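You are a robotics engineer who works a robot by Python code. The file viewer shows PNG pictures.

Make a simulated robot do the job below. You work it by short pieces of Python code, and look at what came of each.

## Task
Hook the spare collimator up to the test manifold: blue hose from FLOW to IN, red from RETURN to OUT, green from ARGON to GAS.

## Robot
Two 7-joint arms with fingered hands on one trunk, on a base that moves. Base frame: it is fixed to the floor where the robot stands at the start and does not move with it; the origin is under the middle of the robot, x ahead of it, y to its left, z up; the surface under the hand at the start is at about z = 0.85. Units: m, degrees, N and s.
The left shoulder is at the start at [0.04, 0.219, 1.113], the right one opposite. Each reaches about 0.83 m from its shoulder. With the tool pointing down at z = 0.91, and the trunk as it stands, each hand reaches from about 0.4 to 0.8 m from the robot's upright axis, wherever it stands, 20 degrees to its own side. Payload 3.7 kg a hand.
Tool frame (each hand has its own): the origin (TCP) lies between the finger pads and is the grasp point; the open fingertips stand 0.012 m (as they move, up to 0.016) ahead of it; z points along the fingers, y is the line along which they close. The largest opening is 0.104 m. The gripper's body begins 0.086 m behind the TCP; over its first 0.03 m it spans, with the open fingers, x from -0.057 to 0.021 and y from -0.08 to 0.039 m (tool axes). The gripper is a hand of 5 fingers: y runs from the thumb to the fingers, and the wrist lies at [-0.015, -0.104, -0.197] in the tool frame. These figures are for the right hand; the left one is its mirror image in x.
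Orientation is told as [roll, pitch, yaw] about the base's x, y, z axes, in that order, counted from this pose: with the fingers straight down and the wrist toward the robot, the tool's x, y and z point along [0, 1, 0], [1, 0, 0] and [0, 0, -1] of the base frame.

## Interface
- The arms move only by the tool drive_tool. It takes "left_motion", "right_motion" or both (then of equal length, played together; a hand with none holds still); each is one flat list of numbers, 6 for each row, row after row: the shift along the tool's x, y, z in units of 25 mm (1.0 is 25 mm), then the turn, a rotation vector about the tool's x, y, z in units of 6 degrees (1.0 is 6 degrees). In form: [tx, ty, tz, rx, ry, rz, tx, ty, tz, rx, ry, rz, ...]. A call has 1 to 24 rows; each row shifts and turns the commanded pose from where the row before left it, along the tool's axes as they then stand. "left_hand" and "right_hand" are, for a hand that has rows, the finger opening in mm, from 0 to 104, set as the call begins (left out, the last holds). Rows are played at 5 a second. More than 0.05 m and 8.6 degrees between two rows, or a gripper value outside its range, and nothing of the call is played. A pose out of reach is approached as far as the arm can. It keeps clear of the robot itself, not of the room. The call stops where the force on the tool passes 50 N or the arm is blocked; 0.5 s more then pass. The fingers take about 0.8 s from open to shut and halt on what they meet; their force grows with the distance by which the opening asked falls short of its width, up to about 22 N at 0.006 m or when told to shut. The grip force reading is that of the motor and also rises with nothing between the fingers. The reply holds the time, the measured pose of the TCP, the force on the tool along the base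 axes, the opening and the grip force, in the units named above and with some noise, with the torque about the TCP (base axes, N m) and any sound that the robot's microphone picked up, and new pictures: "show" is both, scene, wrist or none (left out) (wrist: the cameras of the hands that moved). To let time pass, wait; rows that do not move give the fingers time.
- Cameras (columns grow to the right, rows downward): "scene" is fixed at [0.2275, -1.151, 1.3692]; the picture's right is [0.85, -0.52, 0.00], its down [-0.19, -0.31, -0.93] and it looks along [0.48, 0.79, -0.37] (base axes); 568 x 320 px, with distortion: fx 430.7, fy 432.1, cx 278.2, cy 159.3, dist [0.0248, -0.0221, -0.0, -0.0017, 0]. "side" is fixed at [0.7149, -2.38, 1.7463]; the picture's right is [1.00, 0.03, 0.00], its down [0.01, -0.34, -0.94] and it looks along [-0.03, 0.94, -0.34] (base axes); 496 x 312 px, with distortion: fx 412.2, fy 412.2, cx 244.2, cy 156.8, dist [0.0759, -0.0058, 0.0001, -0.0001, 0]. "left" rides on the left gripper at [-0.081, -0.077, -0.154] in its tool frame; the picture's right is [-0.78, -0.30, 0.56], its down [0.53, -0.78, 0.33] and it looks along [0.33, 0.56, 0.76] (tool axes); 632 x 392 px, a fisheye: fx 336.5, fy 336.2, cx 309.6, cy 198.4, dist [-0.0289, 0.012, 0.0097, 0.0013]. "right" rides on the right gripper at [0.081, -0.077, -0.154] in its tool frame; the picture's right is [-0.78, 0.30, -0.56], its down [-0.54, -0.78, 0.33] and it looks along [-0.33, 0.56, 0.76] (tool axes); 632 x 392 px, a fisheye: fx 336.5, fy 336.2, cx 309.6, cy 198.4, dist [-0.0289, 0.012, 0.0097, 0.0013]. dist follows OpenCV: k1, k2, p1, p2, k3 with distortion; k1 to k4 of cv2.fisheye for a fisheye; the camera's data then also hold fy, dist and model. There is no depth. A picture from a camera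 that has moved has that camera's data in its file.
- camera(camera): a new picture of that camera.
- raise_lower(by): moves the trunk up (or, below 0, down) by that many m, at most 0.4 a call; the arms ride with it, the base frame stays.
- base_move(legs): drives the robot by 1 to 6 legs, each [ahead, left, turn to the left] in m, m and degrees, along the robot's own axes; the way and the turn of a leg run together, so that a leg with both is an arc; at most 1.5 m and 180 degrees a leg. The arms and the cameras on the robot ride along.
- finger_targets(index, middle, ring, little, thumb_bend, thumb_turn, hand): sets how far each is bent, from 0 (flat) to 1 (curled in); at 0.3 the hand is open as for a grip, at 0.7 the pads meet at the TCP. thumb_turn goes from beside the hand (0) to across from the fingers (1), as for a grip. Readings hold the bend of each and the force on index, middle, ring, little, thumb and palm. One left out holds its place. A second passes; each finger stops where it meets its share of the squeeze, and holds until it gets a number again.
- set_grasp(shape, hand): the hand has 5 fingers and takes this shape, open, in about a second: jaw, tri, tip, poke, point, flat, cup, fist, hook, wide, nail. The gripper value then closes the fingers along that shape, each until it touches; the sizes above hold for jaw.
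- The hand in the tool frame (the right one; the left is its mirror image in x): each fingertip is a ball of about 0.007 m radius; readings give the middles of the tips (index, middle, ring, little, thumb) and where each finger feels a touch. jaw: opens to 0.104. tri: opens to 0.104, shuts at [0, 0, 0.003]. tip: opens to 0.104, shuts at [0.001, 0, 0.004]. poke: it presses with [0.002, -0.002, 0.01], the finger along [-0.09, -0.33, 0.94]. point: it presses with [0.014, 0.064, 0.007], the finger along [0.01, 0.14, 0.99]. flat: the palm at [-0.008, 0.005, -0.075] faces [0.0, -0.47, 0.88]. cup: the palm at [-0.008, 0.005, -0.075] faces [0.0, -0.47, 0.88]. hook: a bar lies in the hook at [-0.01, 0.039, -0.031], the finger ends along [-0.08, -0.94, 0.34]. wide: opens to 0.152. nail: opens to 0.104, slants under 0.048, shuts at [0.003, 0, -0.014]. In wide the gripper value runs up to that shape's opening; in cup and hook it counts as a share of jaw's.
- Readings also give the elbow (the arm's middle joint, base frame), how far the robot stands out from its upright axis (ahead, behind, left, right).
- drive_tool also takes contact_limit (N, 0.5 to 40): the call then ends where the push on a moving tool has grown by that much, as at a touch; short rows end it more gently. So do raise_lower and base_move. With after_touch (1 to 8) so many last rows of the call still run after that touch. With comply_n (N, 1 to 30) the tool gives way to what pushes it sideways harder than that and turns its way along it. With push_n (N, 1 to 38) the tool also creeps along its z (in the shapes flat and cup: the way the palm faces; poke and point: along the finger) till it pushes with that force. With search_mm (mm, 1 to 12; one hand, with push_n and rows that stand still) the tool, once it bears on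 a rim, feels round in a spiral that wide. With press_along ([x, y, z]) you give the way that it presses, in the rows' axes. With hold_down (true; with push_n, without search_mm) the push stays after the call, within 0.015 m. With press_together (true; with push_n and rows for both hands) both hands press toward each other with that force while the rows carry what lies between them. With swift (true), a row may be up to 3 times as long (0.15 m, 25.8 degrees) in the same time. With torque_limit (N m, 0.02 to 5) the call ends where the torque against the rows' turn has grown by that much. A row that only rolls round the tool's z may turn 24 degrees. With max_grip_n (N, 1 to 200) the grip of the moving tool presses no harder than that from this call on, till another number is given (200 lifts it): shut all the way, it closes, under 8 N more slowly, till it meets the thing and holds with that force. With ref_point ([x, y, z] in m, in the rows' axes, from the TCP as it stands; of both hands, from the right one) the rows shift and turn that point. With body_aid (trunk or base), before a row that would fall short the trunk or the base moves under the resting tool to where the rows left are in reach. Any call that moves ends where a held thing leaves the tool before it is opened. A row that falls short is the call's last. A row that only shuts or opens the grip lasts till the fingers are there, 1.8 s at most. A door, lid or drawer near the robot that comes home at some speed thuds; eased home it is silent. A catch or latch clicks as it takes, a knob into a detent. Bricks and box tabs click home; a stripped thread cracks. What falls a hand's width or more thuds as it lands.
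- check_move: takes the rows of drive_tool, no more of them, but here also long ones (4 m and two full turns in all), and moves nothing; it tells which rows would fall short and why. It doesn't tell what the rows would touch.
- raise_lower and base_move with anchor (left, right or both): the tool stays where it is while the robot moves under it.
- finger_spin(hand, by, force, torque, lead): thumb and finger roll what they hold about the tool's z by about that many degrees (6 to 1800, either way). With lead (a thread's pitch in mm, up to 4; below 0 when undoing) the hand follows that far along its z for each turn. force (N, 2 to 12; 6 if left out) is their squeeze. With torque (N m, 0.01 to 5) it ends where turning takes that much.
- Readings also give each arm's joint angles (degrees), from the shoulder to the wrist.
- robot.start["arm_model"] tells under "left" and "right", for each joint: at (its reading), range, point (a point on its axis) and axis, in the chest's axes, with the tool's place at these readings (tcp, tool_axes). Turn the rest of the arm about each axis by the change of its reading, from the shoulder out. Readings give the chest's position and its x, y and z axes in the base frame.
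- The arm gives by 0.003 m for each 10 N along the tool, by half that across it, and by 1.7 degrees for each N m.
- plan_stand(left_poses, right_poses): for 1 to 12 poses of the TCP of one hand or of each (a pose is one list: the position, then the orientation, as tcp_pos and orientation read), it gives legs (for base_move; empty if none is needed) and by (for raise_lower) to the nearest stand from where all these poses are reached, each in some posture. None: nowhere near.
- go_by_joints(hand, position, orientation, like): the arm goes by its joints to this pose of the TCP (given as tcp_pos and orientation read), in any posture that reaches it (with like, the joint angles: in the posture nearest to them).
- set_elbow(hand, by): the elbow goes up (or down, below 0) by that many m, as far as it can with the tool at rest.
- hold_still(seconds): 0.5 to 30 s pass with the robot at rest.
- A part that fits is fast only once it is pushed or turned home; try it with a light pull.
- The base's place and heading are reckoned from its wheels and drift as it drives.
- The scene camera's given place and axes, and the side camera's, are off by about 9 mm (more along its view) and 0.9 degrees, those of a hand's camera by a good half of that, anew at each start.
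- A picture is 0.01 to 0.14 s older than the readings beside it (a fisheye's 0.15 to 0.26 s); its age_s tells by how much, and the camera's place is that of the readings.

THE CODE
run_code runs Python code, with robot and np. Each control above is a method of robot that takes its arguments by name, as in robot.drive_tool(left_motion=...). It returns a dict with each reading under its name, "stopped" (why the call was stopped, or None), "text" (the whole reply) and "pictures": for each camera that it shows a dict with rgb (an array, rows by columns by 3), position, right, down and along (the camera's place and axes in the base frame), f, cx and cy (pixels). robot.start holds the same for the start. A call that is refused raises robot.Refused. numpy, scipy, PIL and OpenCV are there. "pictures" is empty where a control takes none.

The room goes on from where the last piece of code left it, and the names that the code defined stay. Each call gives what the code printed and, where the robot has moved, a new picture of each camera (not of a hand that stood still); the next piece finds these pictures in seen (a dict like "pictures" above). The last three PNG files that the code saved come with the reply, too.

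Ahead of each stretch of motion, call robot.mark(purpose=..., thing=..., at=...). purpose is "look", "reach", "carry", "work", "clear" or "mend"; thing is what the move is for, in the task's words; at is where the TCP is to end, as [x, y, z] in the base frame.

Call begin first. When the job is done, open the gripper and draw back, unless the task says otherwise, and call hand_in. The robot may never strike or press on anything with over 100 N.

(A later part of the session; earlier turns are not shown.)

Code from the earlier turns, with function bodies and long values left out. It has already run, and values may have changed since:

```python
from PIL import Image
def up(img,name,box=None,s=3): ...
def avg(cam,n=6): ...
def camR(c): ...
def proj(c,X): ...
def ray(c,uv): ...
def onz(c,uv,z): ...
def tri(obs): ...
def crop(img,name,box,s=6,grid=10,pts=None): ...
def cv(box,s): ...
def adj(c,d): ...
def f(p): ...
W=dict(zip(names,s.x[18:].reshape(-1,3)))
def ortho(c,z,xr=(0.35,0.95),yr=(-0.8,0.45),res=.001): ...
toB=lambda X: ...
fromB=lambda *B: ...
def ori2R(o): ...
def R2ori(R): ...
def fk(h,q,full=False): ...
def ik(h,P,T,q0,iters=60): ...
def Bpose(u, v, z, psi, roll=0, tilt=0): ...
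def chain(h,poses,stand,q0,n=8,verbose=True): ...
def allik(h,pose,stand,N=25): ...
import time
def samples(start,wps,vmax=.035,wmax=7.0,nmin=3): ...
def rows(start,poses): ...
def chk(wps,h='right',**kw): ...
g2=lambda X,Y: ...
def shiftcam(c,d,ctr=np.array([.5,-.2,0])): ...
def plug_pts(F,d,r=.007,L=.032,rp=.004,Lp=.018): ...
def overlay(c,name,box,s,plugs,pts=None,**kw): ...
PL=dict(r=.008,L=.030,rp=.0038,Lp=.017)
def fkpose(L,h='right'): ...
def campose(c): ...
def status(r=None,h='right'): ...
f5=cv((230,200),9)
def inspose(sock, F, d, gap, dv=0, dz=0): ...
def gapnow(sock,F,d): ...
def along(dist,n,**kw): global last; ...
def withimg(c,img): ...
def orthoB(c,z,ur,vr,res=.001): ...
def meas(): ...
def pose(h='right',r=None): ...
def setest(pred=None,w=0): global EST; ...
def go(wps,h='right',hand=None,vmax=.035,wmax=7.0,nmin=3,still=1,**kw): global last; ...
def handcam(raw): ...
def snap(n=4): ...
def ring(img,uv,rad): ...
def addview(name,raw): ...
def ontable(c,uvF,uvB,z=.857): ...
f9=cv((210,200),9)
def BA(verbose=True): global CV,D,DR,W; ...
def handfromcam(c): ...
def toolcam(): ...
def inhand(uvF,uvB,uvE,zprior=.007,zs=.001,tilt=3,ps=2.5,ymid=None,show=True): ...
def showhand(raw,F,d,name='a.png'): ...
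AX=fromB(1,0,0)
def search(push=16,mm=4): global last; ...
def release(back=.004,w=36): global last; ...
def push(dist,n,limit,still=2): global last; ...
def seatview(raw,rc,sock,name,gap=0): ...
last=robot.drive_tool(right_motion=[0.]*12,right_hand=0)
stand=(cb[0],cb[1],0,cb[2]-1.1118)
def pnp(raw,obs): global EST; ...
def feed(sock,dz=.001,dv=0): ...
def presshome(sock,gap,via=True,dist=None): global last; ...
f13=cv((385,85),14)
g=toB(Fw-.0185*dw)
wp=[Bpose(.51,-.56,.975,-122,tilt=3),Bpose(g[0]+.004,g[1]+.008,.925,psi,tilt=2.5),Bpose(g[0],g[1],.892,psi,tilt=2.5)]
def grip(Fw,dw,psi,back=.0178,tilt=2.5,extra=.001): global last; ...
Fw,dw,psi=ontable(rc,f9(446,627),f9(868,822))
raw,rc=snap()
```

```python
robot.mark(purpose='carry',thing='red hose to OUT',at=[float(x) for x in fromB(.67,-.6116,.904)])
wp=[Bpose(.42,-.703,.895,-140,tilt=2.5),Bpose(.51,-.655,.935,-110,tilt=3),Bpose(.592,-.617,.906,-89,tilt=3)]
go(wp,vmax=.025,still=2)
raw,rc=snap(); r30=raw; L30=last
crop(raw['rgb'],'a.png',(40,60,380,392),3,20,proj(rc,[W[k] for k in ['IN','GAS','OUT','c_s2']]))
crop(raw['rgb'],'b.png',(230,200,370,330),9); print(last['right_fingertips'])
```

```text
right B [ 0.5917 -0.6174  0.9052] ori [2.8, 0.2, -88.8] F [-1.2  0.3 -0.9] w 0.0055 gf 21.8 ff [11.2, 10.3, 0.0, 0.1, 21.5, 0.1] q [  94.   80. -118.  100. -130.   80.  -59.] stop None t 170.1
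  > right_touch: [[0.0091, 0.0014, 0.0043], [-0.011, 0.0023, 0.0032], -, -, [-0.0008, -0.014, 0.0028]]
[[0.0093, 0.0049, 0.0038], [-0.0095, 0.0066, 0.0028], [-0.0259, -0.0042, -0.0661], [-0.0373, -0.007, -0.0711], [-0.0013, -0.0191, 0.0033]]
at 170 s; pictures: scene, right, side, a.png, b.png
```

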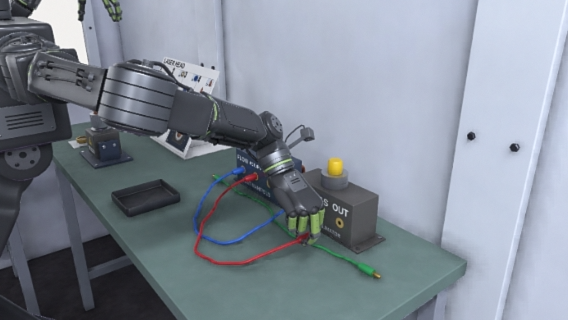

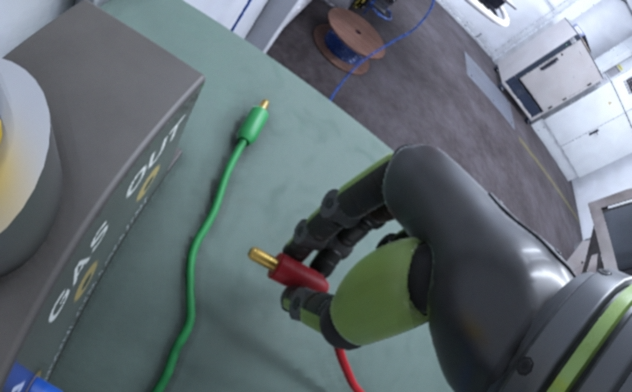

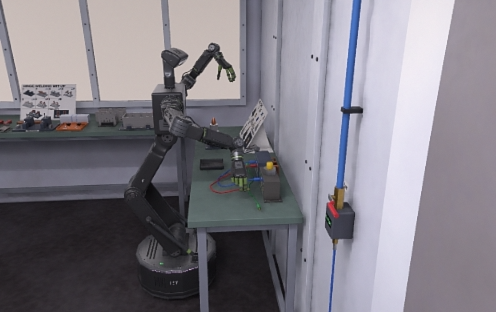

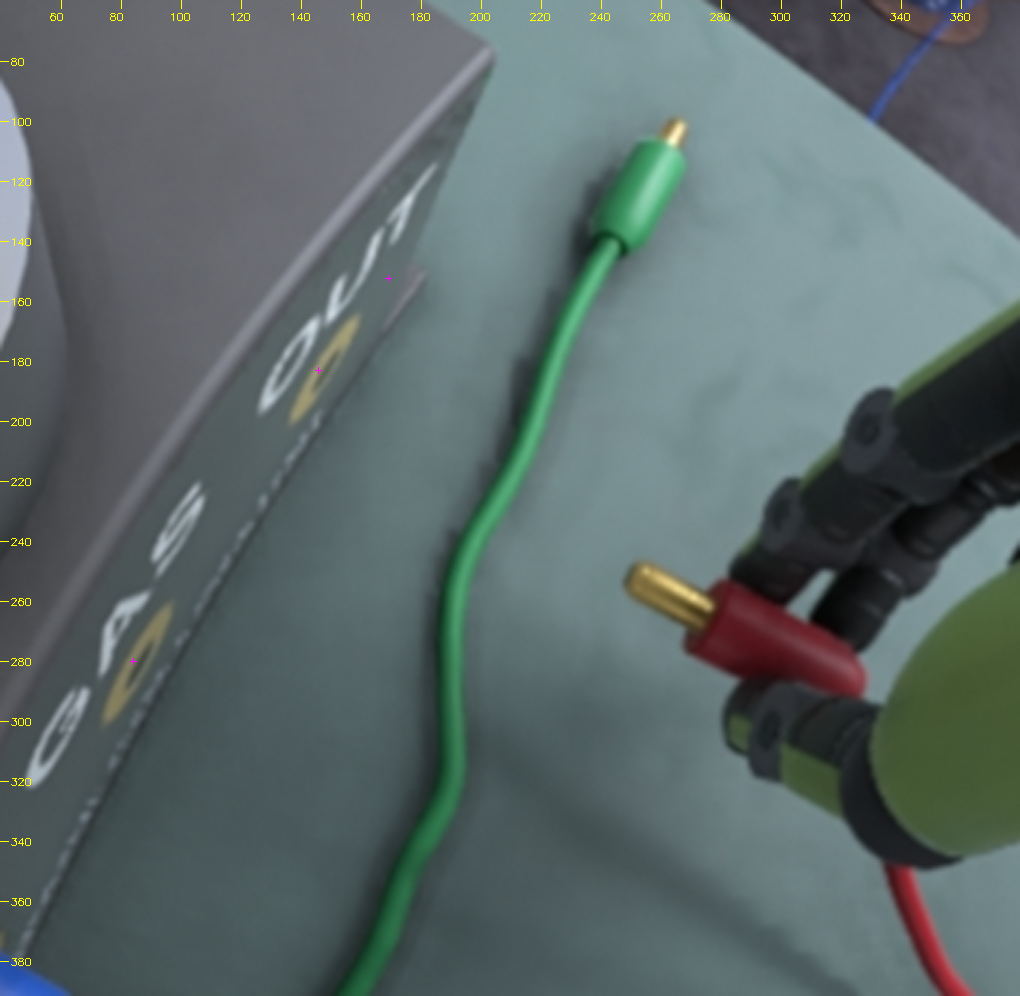

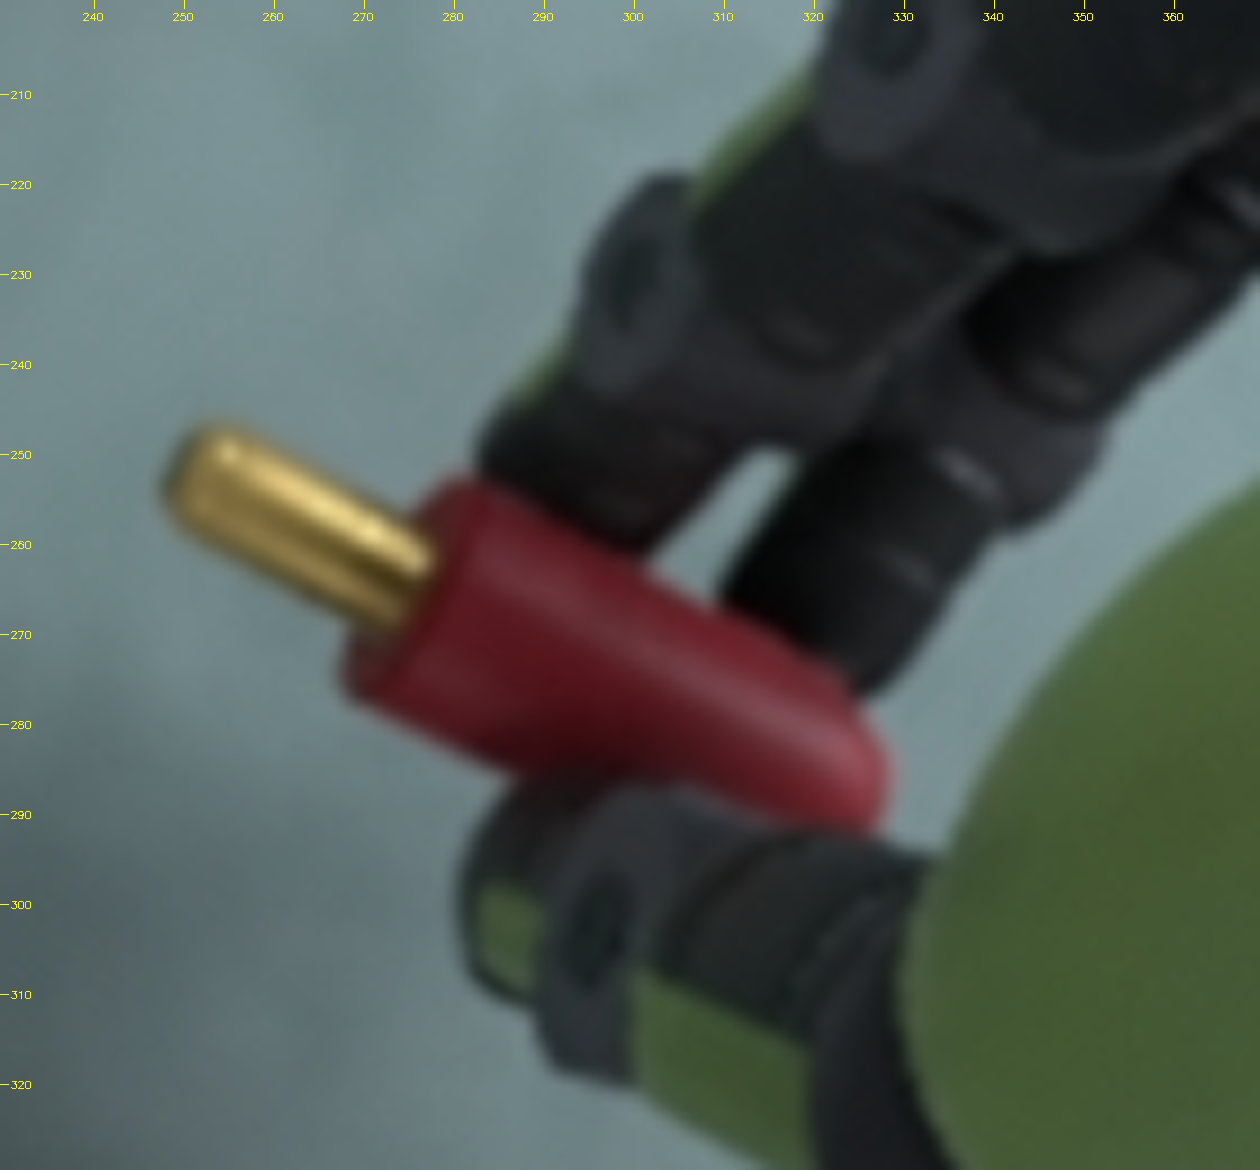

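```python
f14=cv((40,60),3)
pnp(r30,[('OUT',f14(325,370),.6),('GAS',f14(138,665),.6)])
F_,d_=inhand(f5(402,588),f5(217,480),f5(875,812),zprior=.005,tilt=2.5,ps=1.5,ymid=-.0066)
showhand(r30,F_,d_)
feed('OUT',dz=.0005)
P,R=pose(); g=-(P+R@F_-W['OUT'])@AX; print('gap',g)
if g>.013:
    search(11); gapnow('OUT',F_,d_)
s=avg('scene',3); overlay(withimg(CV['s0'],s),'b.png',(305,200,355,240),20,[(W['OUT'],AX)],**PL)
```

```text
pnp shift [ 0.0011  0.0001 -0.0007] [-0.6  0.6  0.2 -0.7 -1.2 -0.3  0.1  0.  -0.4  0.1]
front [ 0.0176 -0.0066  0.0054] yaw -2.2 pitch 2.4 tip [ 0.0345 -0.0073  0.0061] [ 0.1 -1.  -0.2  0.8 -0.1  0.5 -0.2 -0.1  0.5]
right B [ 0.6494 -0.6181  0.9039] ori [2.2, -0.0, -92.0] F [-0.4  0.6 -0.3] w 0.0054 gf 21.8 ff [11.0, 10.9, 0.0, 0.0, 21.7, 0.1] q [  92.   69. -116.   86. -124.   80.  -60.] stop None t 172.3
  > right_touch: [[0.0099, 0.0014, 0.0029], [-0.0111, 0.002, 0.0043], -, -, [-0.0015, -0.0135, 0.0035]]
front rel socket [-0.0239 -0.0004  0.0014] tip [-0.0069 -0.0004  0.0014]
right B [ 0.6596 -0.6165  0.9044] ori [1.9, -0.2, -92.3] F [-0.6 -0.8  0.6] w 0.006 gf 22.5 ff [13.0, 10.3, 0.1, 0.1, 22.2, 0.0] q [  91.   67. -115.   83. -123.   80.  -61.] stop stopped in row 7 (right hand): the force on the tool changed by as much as was asked; the commanded pose now lies on the row's line, as far along as the tool got t 174.3
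  > right_touch: [[0.0015, 0.0022, 0.0042], [-0.0105, 0.0009, 0.0028], -, -, [-0.0025, -0.0138, 0.0024]]
front rel socket [-0.0136  0.001   0.0018] tip [0.0034 0.001  0.0017]
gap 0.013649017744448004
right B [ 0.6695 -0.6187  0.9037] ori [1.8, -0.2, -92.3] F [-5.3  1.3  0.8] w 0.005 gf 21.7 ff [10.0, 11.5, 0.0, 0.0, 23.2, 0.0] q [  91.   65. -114.   80. -122.   79.  -62.] stop stopped in row 3 (right hand): it sank and bears again, or is held from two sides; the commanded pose is now the measured one t 177.3
  > right_touch: [[0.0062, 0.0016, 0.004], [-0.0087, 0.0021, 0.0037], -, -, [-0.0028, -0.0145, 0.0028]]
  > the right tool went since the first touch: [0.0057, 0.0024, 0.0004]
[-4.53, -2.64, 0.06] [ 0.0355 -0.044   0.04  ] [[0.0062, 0.0058, 0.0044], [-0.0089, 0.007, 0.0042], [-0.0259, -0.0042, -0.0661], [-0.0373, -0.007, -0.0711], [-0.0031, -0.0176, 0.003]]
front rel socket [-0.0038 -0.0011  0.0012] tip [ 0.0132 -0.0012  0.001 ]
at 177 s; pictures: scene, right, side, a.png, b.png
```

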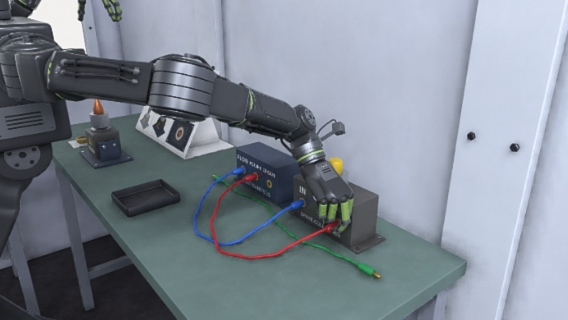

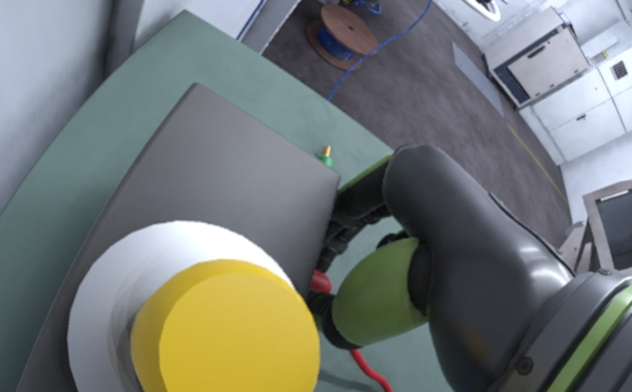

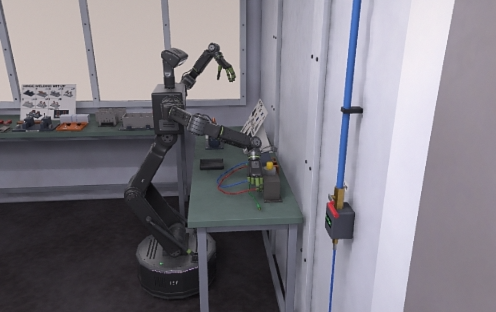

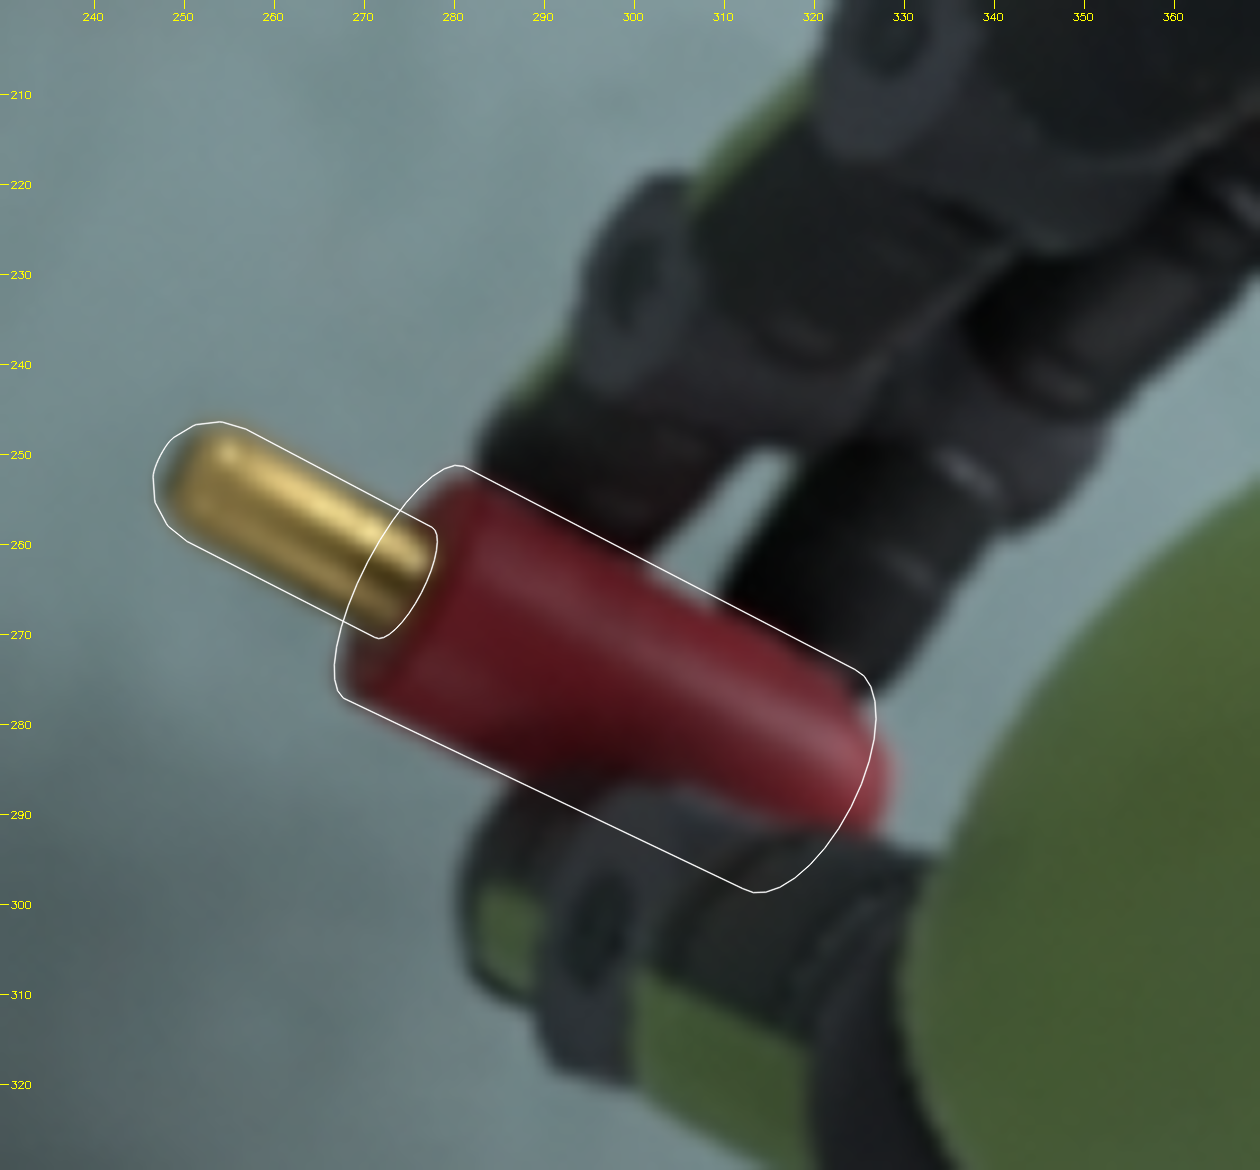

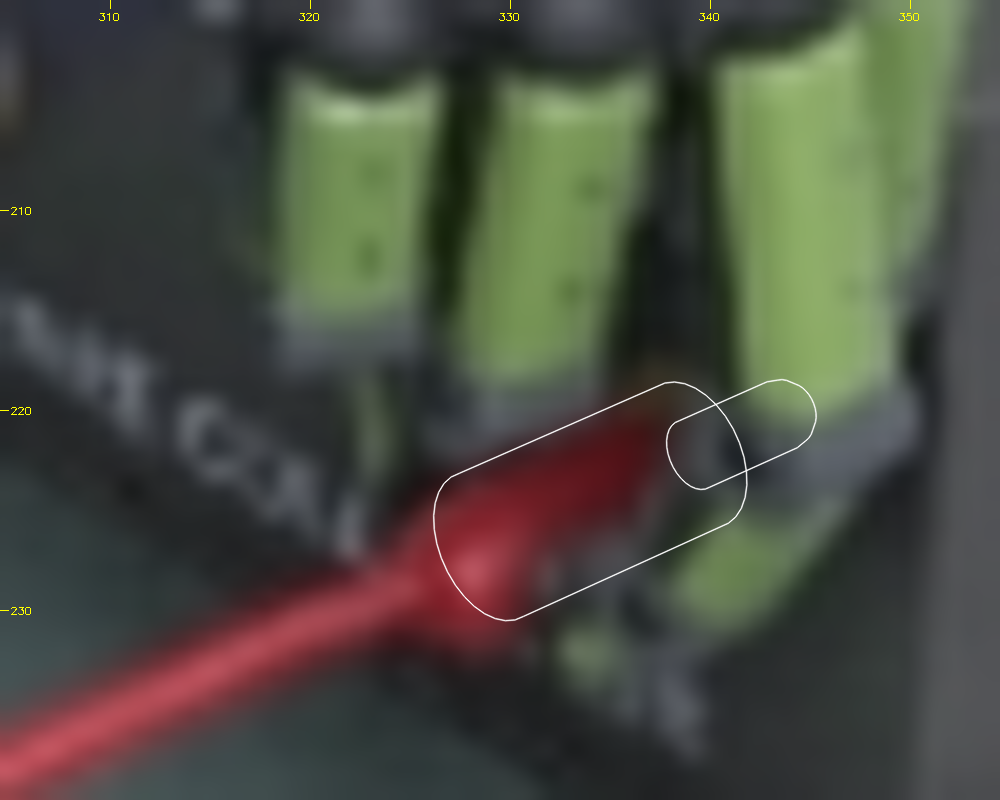

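```python
def regrip_press(sock,gap=.0055,back=.004):
    global last
    release(back,30)
    v0=toB(W[sock])[1]; u0=.6912-gap-.0208
    go([Bpose(u0,v0,.9,-90,tilt=5)],vmax=.006,still=0)
    last=robot.drive_tool(right_motion=[0.]*12,right_hand=0); setest(); status()
    push(gap+.0175,7,28,2)
regrip_press('OUT')
s=avg('scene',3); overlay(withimg(CV['s0'],s),'b.png',(305,200,355,240),20,[(W['OUT'],AX)],**PL)
```

```text
right B [ 0.6677 -0.6188  0.9049] ori [1.9, -0.2, -92.3] F [-0.7 -0.1 -0.3] w 0.0233 gf 0.1 ff [0.0, 0.1, 0.0, 0.0, 0.0, 0.0] q [  91.   66. -114.   81. -122.   80.  -62.] stop None t 178.3
right B [ 0.6647 -0.6115  0.8996] ori [4.9, 0.2, -90.0] F [-0.6  0.4 -0.2] w 0.0296 gf 0.1 ff [0.0, 0.0, 0.0, 0.1, 0.0, 0.0] q [  90.   68. -115.   86. -126.   77.  -59.] stop None t 179.6
right B [ 0.6637 -0.612   0.8996] ori [4.8, 0.1, -90.1] F [-0.1  0.6  0. ] w 0.0072 gf 19.2 ff [10.7, 8.3, 0.1, 0.0, 18.7, 0.0] q [  90.   68. -115.   86. -125.   77.  -59.] stop None t 181.2
  > right_touch: [[0.0088, 0.0062, 0.0035], [-0.0078, 0.006, 0.0016], -, -, [-0.0003, -0.0081, -0.0005]]
right B [ 0.6742 -0.6139  0.8934] ori [4.1, 0.0, -90.9] F [-20.9   2.3  -0.5] w 0.006 gf 21.9 ff [14.7, 7.2, 0.0, 0.1, 19.1, 0.1] q [  89.   64. -114.   80. -124.   76.  -60.] stop None t 183.2
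  > right_touch: [[0.0084, 0.0064, -0.0005], [-0.0097, 0.0055, -0.0012], -, -, [-0.0058, -0.0071, -0.0042]]
[-21.47, 0.41, 0.26] [-0.0401 -0.1868 -0.21  ] [[0.0081, 0.0075, 0.0031], [-0.01, 0.008, 0.0035], [-0.0249, -0.0052, -0.0651], [-0.0361, -0.0061, -0.0712], [-0.0073, -0.0103, 0.001]]
at 183 s; pictures: scene, right, side, b.png
```

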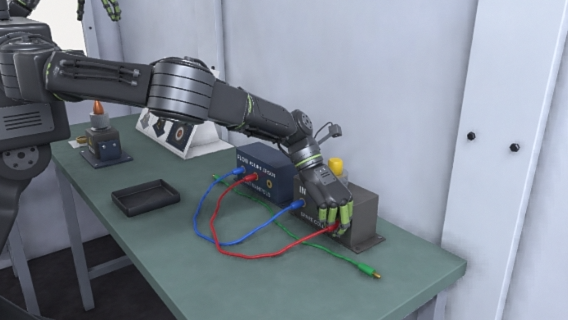

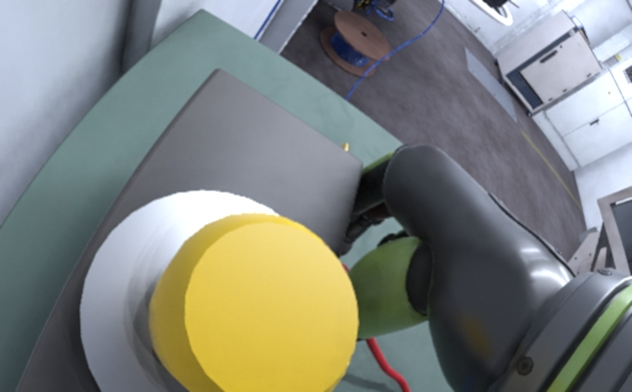

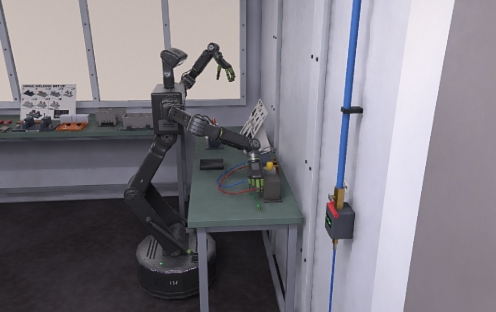

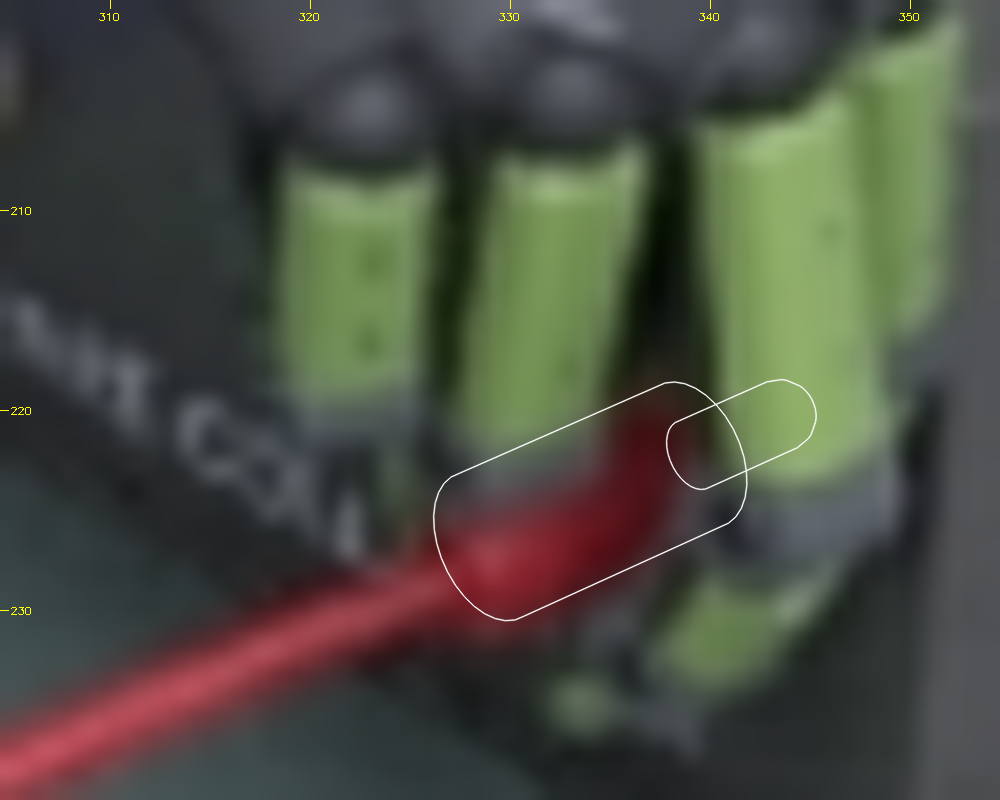

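```python
robot.mark(purpose='clear',thing='red hose',at=[float(x) for x in fromB(.605,-.59,.975)])
release(.014,34); b=toB(pose()[0])
go([Bpose(b[0]-.015,b[1],b[2]+.03,-90,tilt=4),Bpose(.603,-.595,.975,-82,tilt=4)],vmax=.02,still=2)
time.sleep(.3)
raw,rc=snap(); r31=raw; seatview(raw,rc,'OUT','a.png')
s=avg('scene',3); Image.fromarray(orthoB(withimg(CV['s0'],s),.857,(.35,.72),(-.82,-.1),.0006)).save('c.png')
```

```text
right B [ 0.6736 -0.6104  0.8986] ori [4.8, -0.0, -90.1] F [-0.5 -0.  -0.2] w 0.0352 gf 0.0 ff [0.2, 0.0, 0.0, 0.0, 0.1, 0.1] q [  90.   66. -114.   83. -125.   76.  -60.] stop None t 184.2
right B [ 0.6032 -0.5951  0.9744] ori [4.1, -0.0, -81.9] F [-0.3 -0.8 -0.5] w 0.0355 gf 0.1 ff [0.0, 0.0, 0.1, 0.0, 0.0, 0.0] q [  99.   84. -110.  107. -129.   88.  -69.] stop None t 186.2
at 186 s; pictures: scene, right, left, side, a.png, c.png
```

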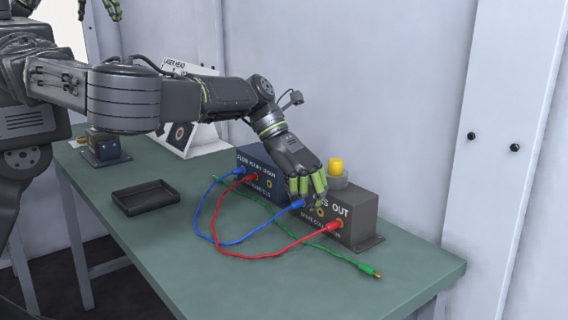

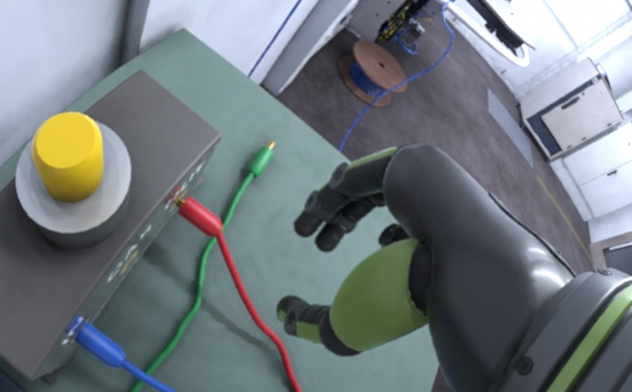

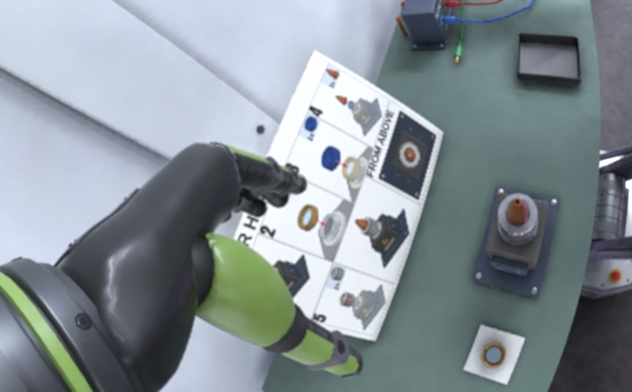

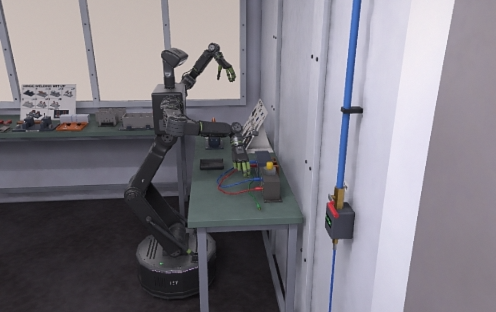

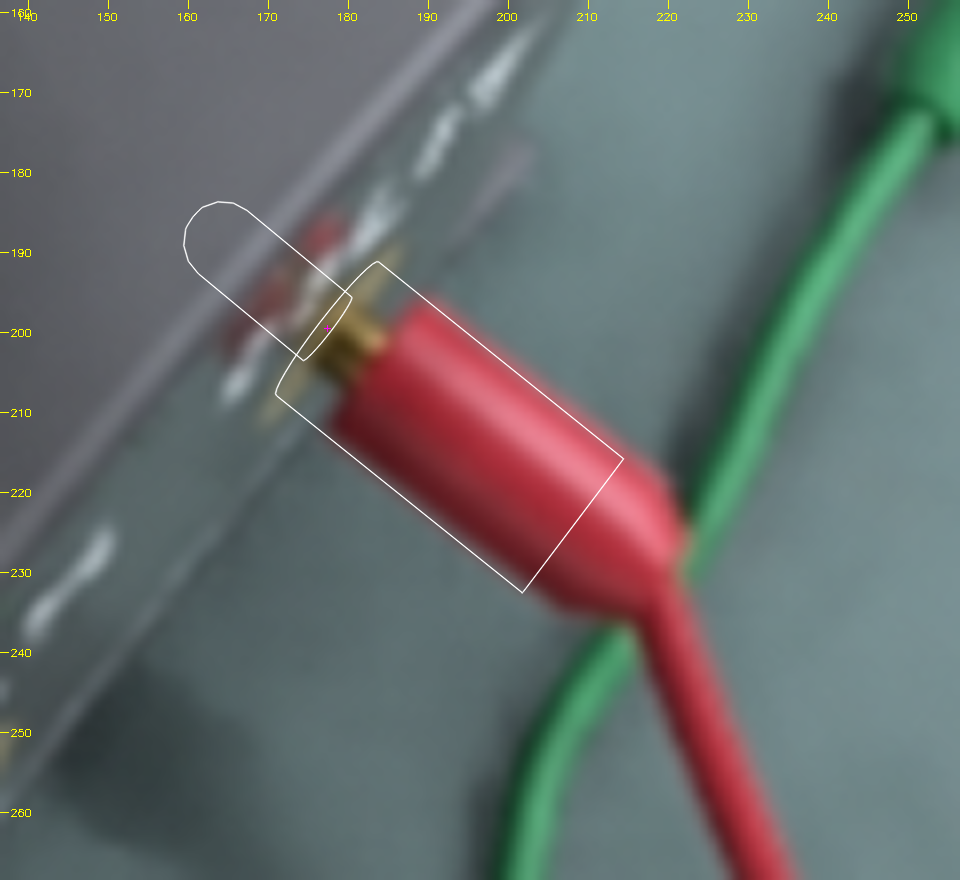

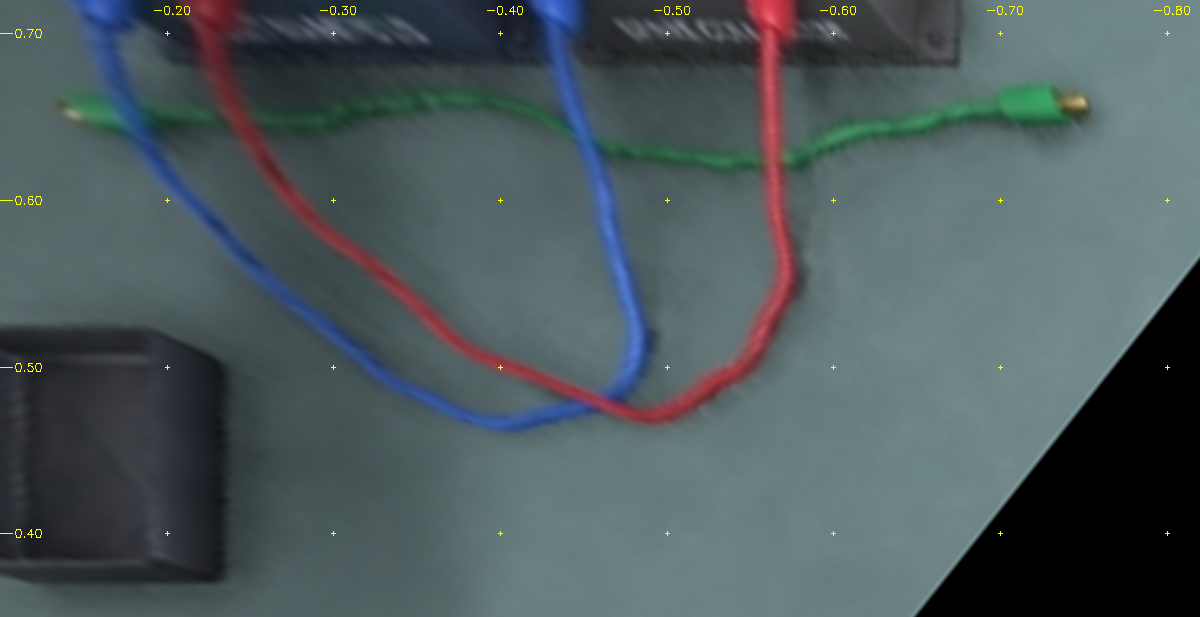

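```python
robot.mark(purpose='mend',thing='red hose, press home in OUT',at=[float(x) for x in fromB(.669,-.6116,.9)])
v0=toB(W['OUT'])[1]; u0=.6912-.0055-.0255
go([Bpose(u0-.008,v0,.93,-90,tilt=4),Bpose(u0,v0,.9005,-90,tilt=4)],vmax=.022,still=0,hand=30)
last=robot.drive_tool(right_motion=[0.]*12,right_hand=0); setest(); status(); print(last['right_fingertips'])
def push(dist,n,limit,still=2,up=0,left=0):
    global last
    P,R=pose(); t=R.T@(AX*dist+fromB(0,left,up))/n/.025
    kw=dict(contact_limit=limit) if limit else {}
    last=robot.drive_tool(right_motion=[float(x) for x in list(t)+[0,0,0]]*n+[0.]*6*still,**kw); setest(); status()
    print(last.get('right_mean force'),toB(last['right_wrist_torque']),last['right_fingertips'])
ims=[avg('scene',3)]
push(.020,6,28,2,up=.005,left=.002); ims.append(avg('scene',3))
def strip(sock,box):
    Image.fromarray(np.hstack([crop(x['rgb'],None,box,12,10,proj(CV['s0'],[W[sock]-.036*AX])) for x in ims[-3:]])).save('b.png')
strip('OUT',(310,205,350,240))
```

```text
right B [ 0.6601 -0.6122  0.9005] ori [4.0, 0.0, -90.3] F [-0.2 -0.1 -0.3] w 0.0301 gf 0.0 ff [0.0, 0.0, 0.0, 0.0, 0.1, 0.0] q [  90.   68. -114.   86. -125.   78.  -59.] stop None t 188.0
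right B [ 0.6581 -0.6133  0.8997] ori [3.9, -0.1, -90.5] F [-5.4  0.6 -0.3] w 0.0058 gf 21.7 ff [9.5, 16.8, 0.1, 0.0, 18.2, 0.0] q [  90.   68. -114.   86. -125.   78.  -59.] stop None t 190.1
  > right_touch: [[0.0108, 0.0064, 0.002], [-0.0046, 0.0031, 0.0011], -, -, [0.0025, -0.0077, -0.0007]]
[[0.0098, 0.0098, 0.0035], [-0.0063, 0.0053, 0.0025], [-0.025, -0.0058, -0.0624], [-0.0365, -0.0068, -0.068], [0.0011, -0.0122, 0.002]]
right B [ 0.6645 -0.6128  0.9007] ori [3.0, 0.0, -90.9] F [-25.1   3.3  -5. ] w 0.0038 gf 22.4 ff [11.7, 11.2, 0.0, 0.0, 19.4, 0.0] q [  89.   66. -114.   82. -124.   78.  -61.] stop None t 191.9
  > right_touch: [[0.0045, 0.0072, 0.0016], [-0.0115, 0.0042, 0.0012], -, -, [-0.0041, -0.0076, -0.0013]]
[-24.86, 0.35, -5.2] [-0.0252 -0.0476 -0.08  ] [[0.0036, 0.0104, 0.0048], [-0.0136, 0.0054, 0.0039], [-0.0248, -0.0051, -0.0652], [-0.0369, -0.0062, -0.0702], [-0.0046, -0.0114, 0.0023]]
at 192 s; pictures: scene, right, left, side, b.png
```

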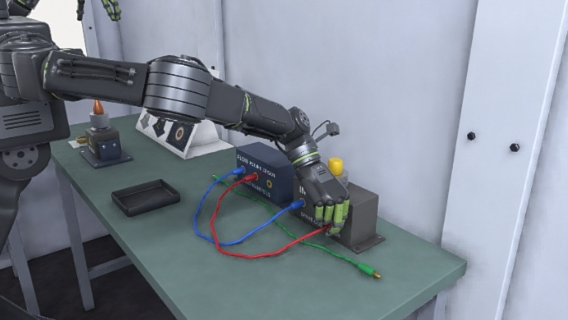

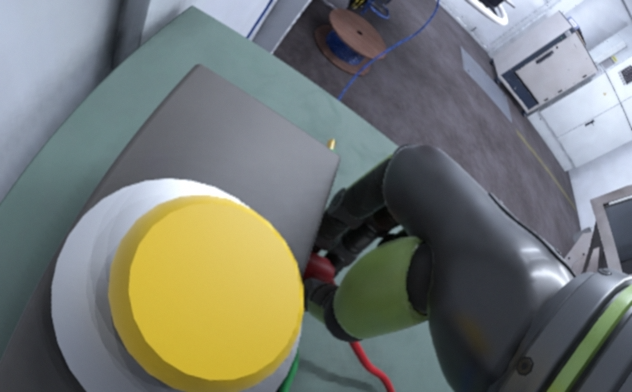

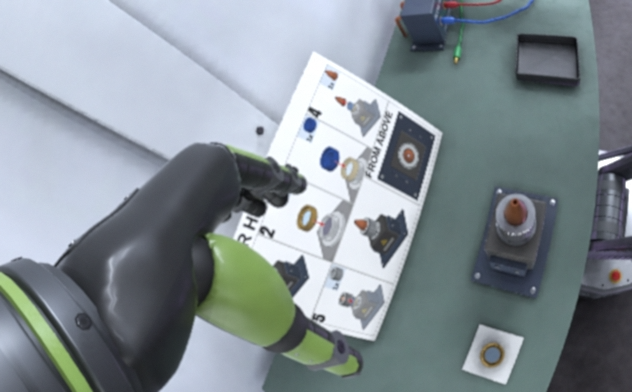

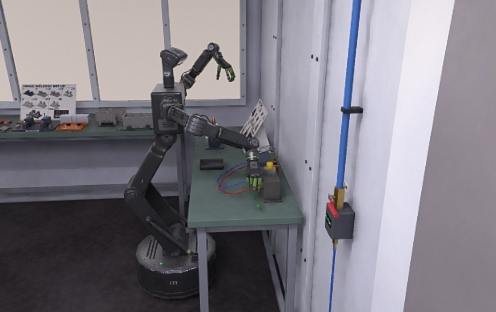

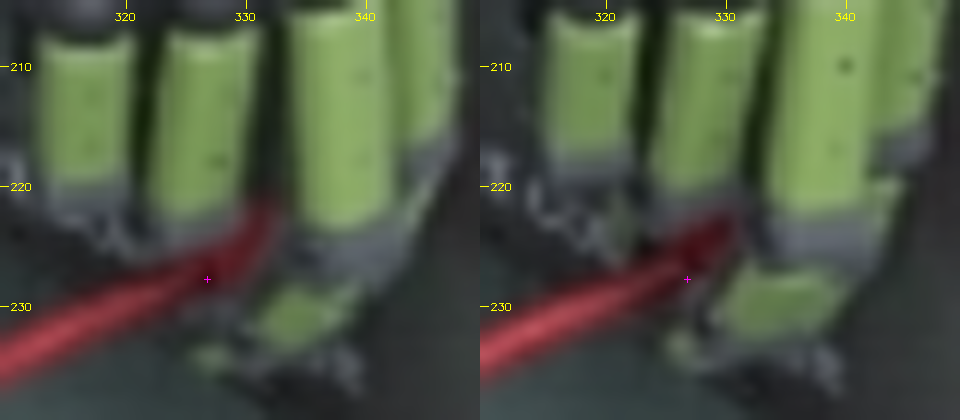

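```python
push(.001,3,None,3,up=-.004,left=.0015); ims.append(avg('scene',3)); strip('OUT',(310,205,350,240))
```

```text
right B [ 0.6666 -0.6123  0.8986] ori [3.1, -0.1, -91.0] F [-25.1   0.5  -1.5] w 0.0034 gf 21.7 ff [12.0, 11.7, 0.0, 0.0, 18.1, 0.1] q [  89.   66. -114.   82. -124.   78.  -60.] stop None t 193.2
  > right_touch: [[0.0045, 0.0066, 0.0012], [-0.0112, 0.0042, -0.0004], -, -, [-0.005, -0.0069, -0.0007]]
[-25.46, -1.61, -1.12] [ 0.0003 -0.0906 -0.12  ] [[0.0036, 0.0104, 0.0048], [-0.0136, 0.0054, 0.0039], [-0.0248, -0.0051, -0.0652], [-0.0369, -0.0062, -0.0702], [-0.005, -0.0105, 0.0022]]
at 193 s; pictures: scene, side, b.png
```

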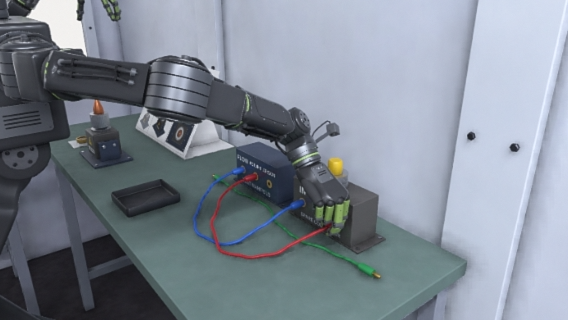

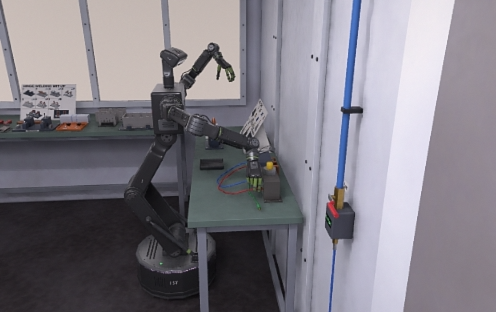

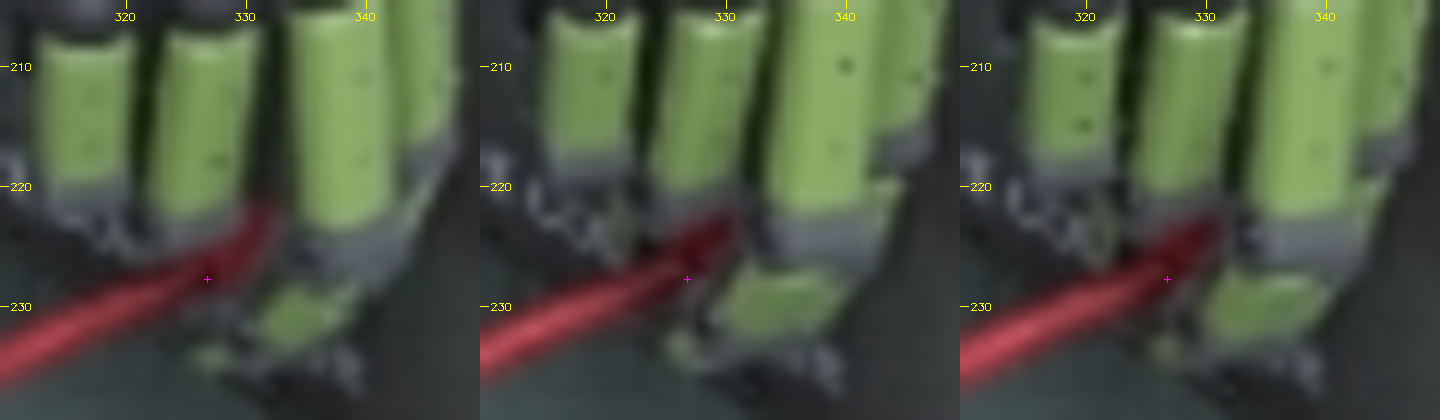

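```python
push(.005,3,None,3,up=0,left=.0005); ims.append(avg('scene',3)); strip('OUT',(310,205,350,240))
```

```text
right B [ 0.6727 -0.6122  0.8958] ori [3.0, -0.0, -91.1] F [-22.7  -0.8  -7.4] w 0.0016 gf 21.7 ff [12.5, 11.2, 0.1, 0.0, 18.6, 0.1] q [  89.   64. -114.   80. -123.   78.  -60.] stop None t 194.7
  > right_touch: [[0.0066, 0.0069, -0.0011], [-0.007, 0.0046, -0.0007], -, -, [-0.0077, -0.0057, -0.0041]]
[-24.7, -2.98, -6.68] [ 0.0312 -0.0838 -0.19  ] [[0.0041, 0.0077, 0.0055], [-0.0088, 0.0061, 0.0045], [-0.0248, -0.0051, -0.0652], [-0.0369, -0.0062, -0.0702], [-0.0088, -0.0089, 0.0007]]
at 195 s; pictures: scene, right, side, b.png
```

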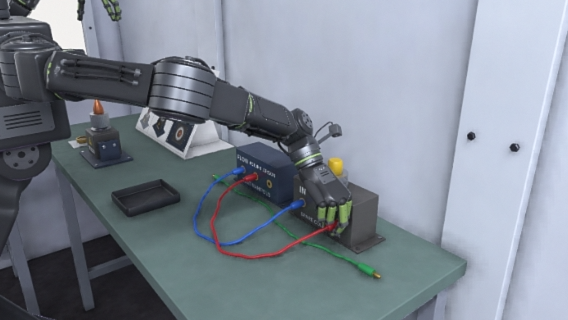

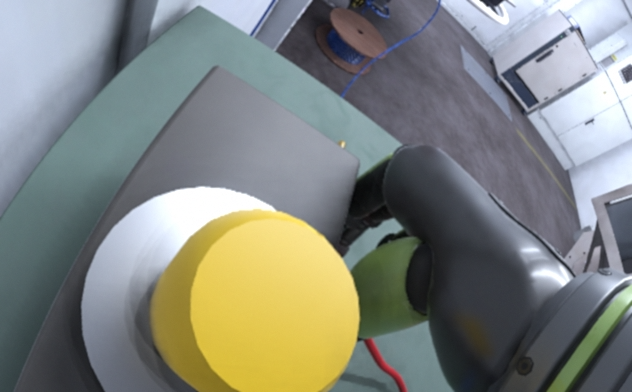

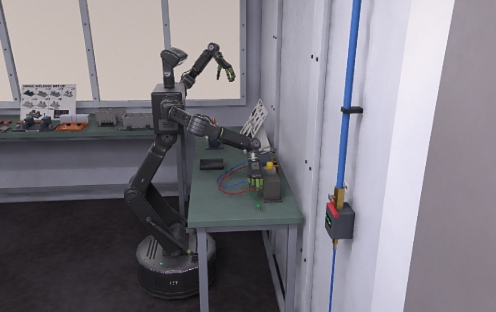

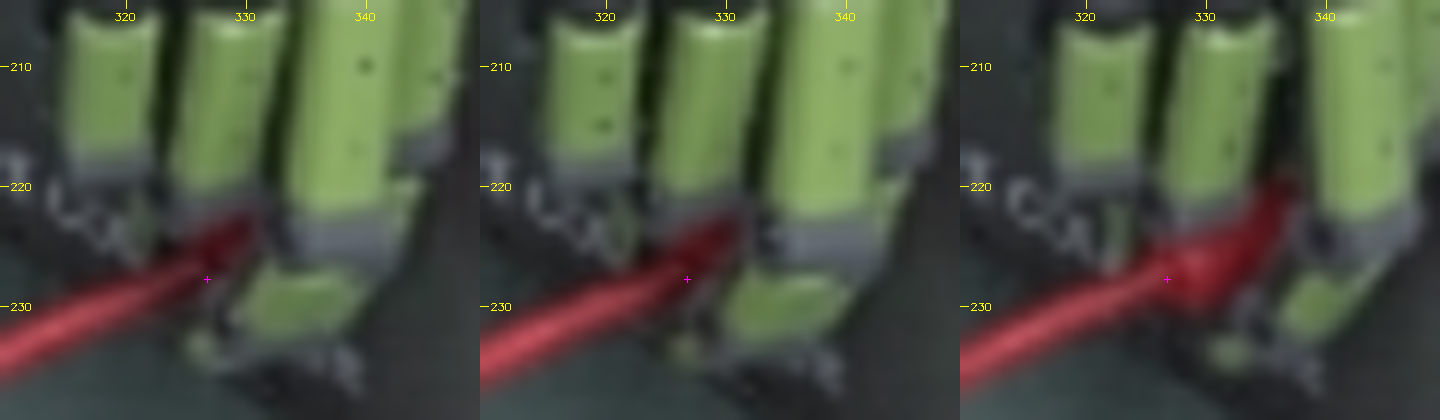

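```python
robot.mark(purpose='clear',thing='red hose',at=[float(x) for x in fromB(.605,-.595,.965)])
release(.016,34); b=toB(pose()[0])
s1=avg('scene',3)
go([Bpose(b[0]-.015,b[1],b[2]+.03,-90,tilt=4),Bpose(.607,-.6,.962,-84,tilt=4)],vmax=.02,still=2)
time.sleep(.3)
raw,rc=snap(); r32=raw; seatview(raw,rc,'OUT','a.png')
ims+=[s1,avg('scene',3)]; strip('OUT',(310,205,350,240))
```

```text
right B [ 0.6687 -0.6083  0.9014] ori [4.0, 0.1, -90.3] F [0.4 0.7 0.5] w 0.0351 gf 0.0 ff [0.0, 0.0, 0.1, 0.0, 0.0, 0.0] q [  89.   67. -113.   84. -125.   78.  -60.] stop None t 196.3
right B [ 0.6082 -0.5992  0.9617] ori [4.2, -0.2, -83.8] F [-0.4  0.1 -0.8] w 0.0349 gf 0.0 ff [0.1, 0.0, 0.0, 0.1, 0.0, 0.0] q [  97.   82. -110.  105. -129.   86.  -66.] stop None t 198.6
at 199 s; pictures: scene, right, left, side, a.png, b.png
```

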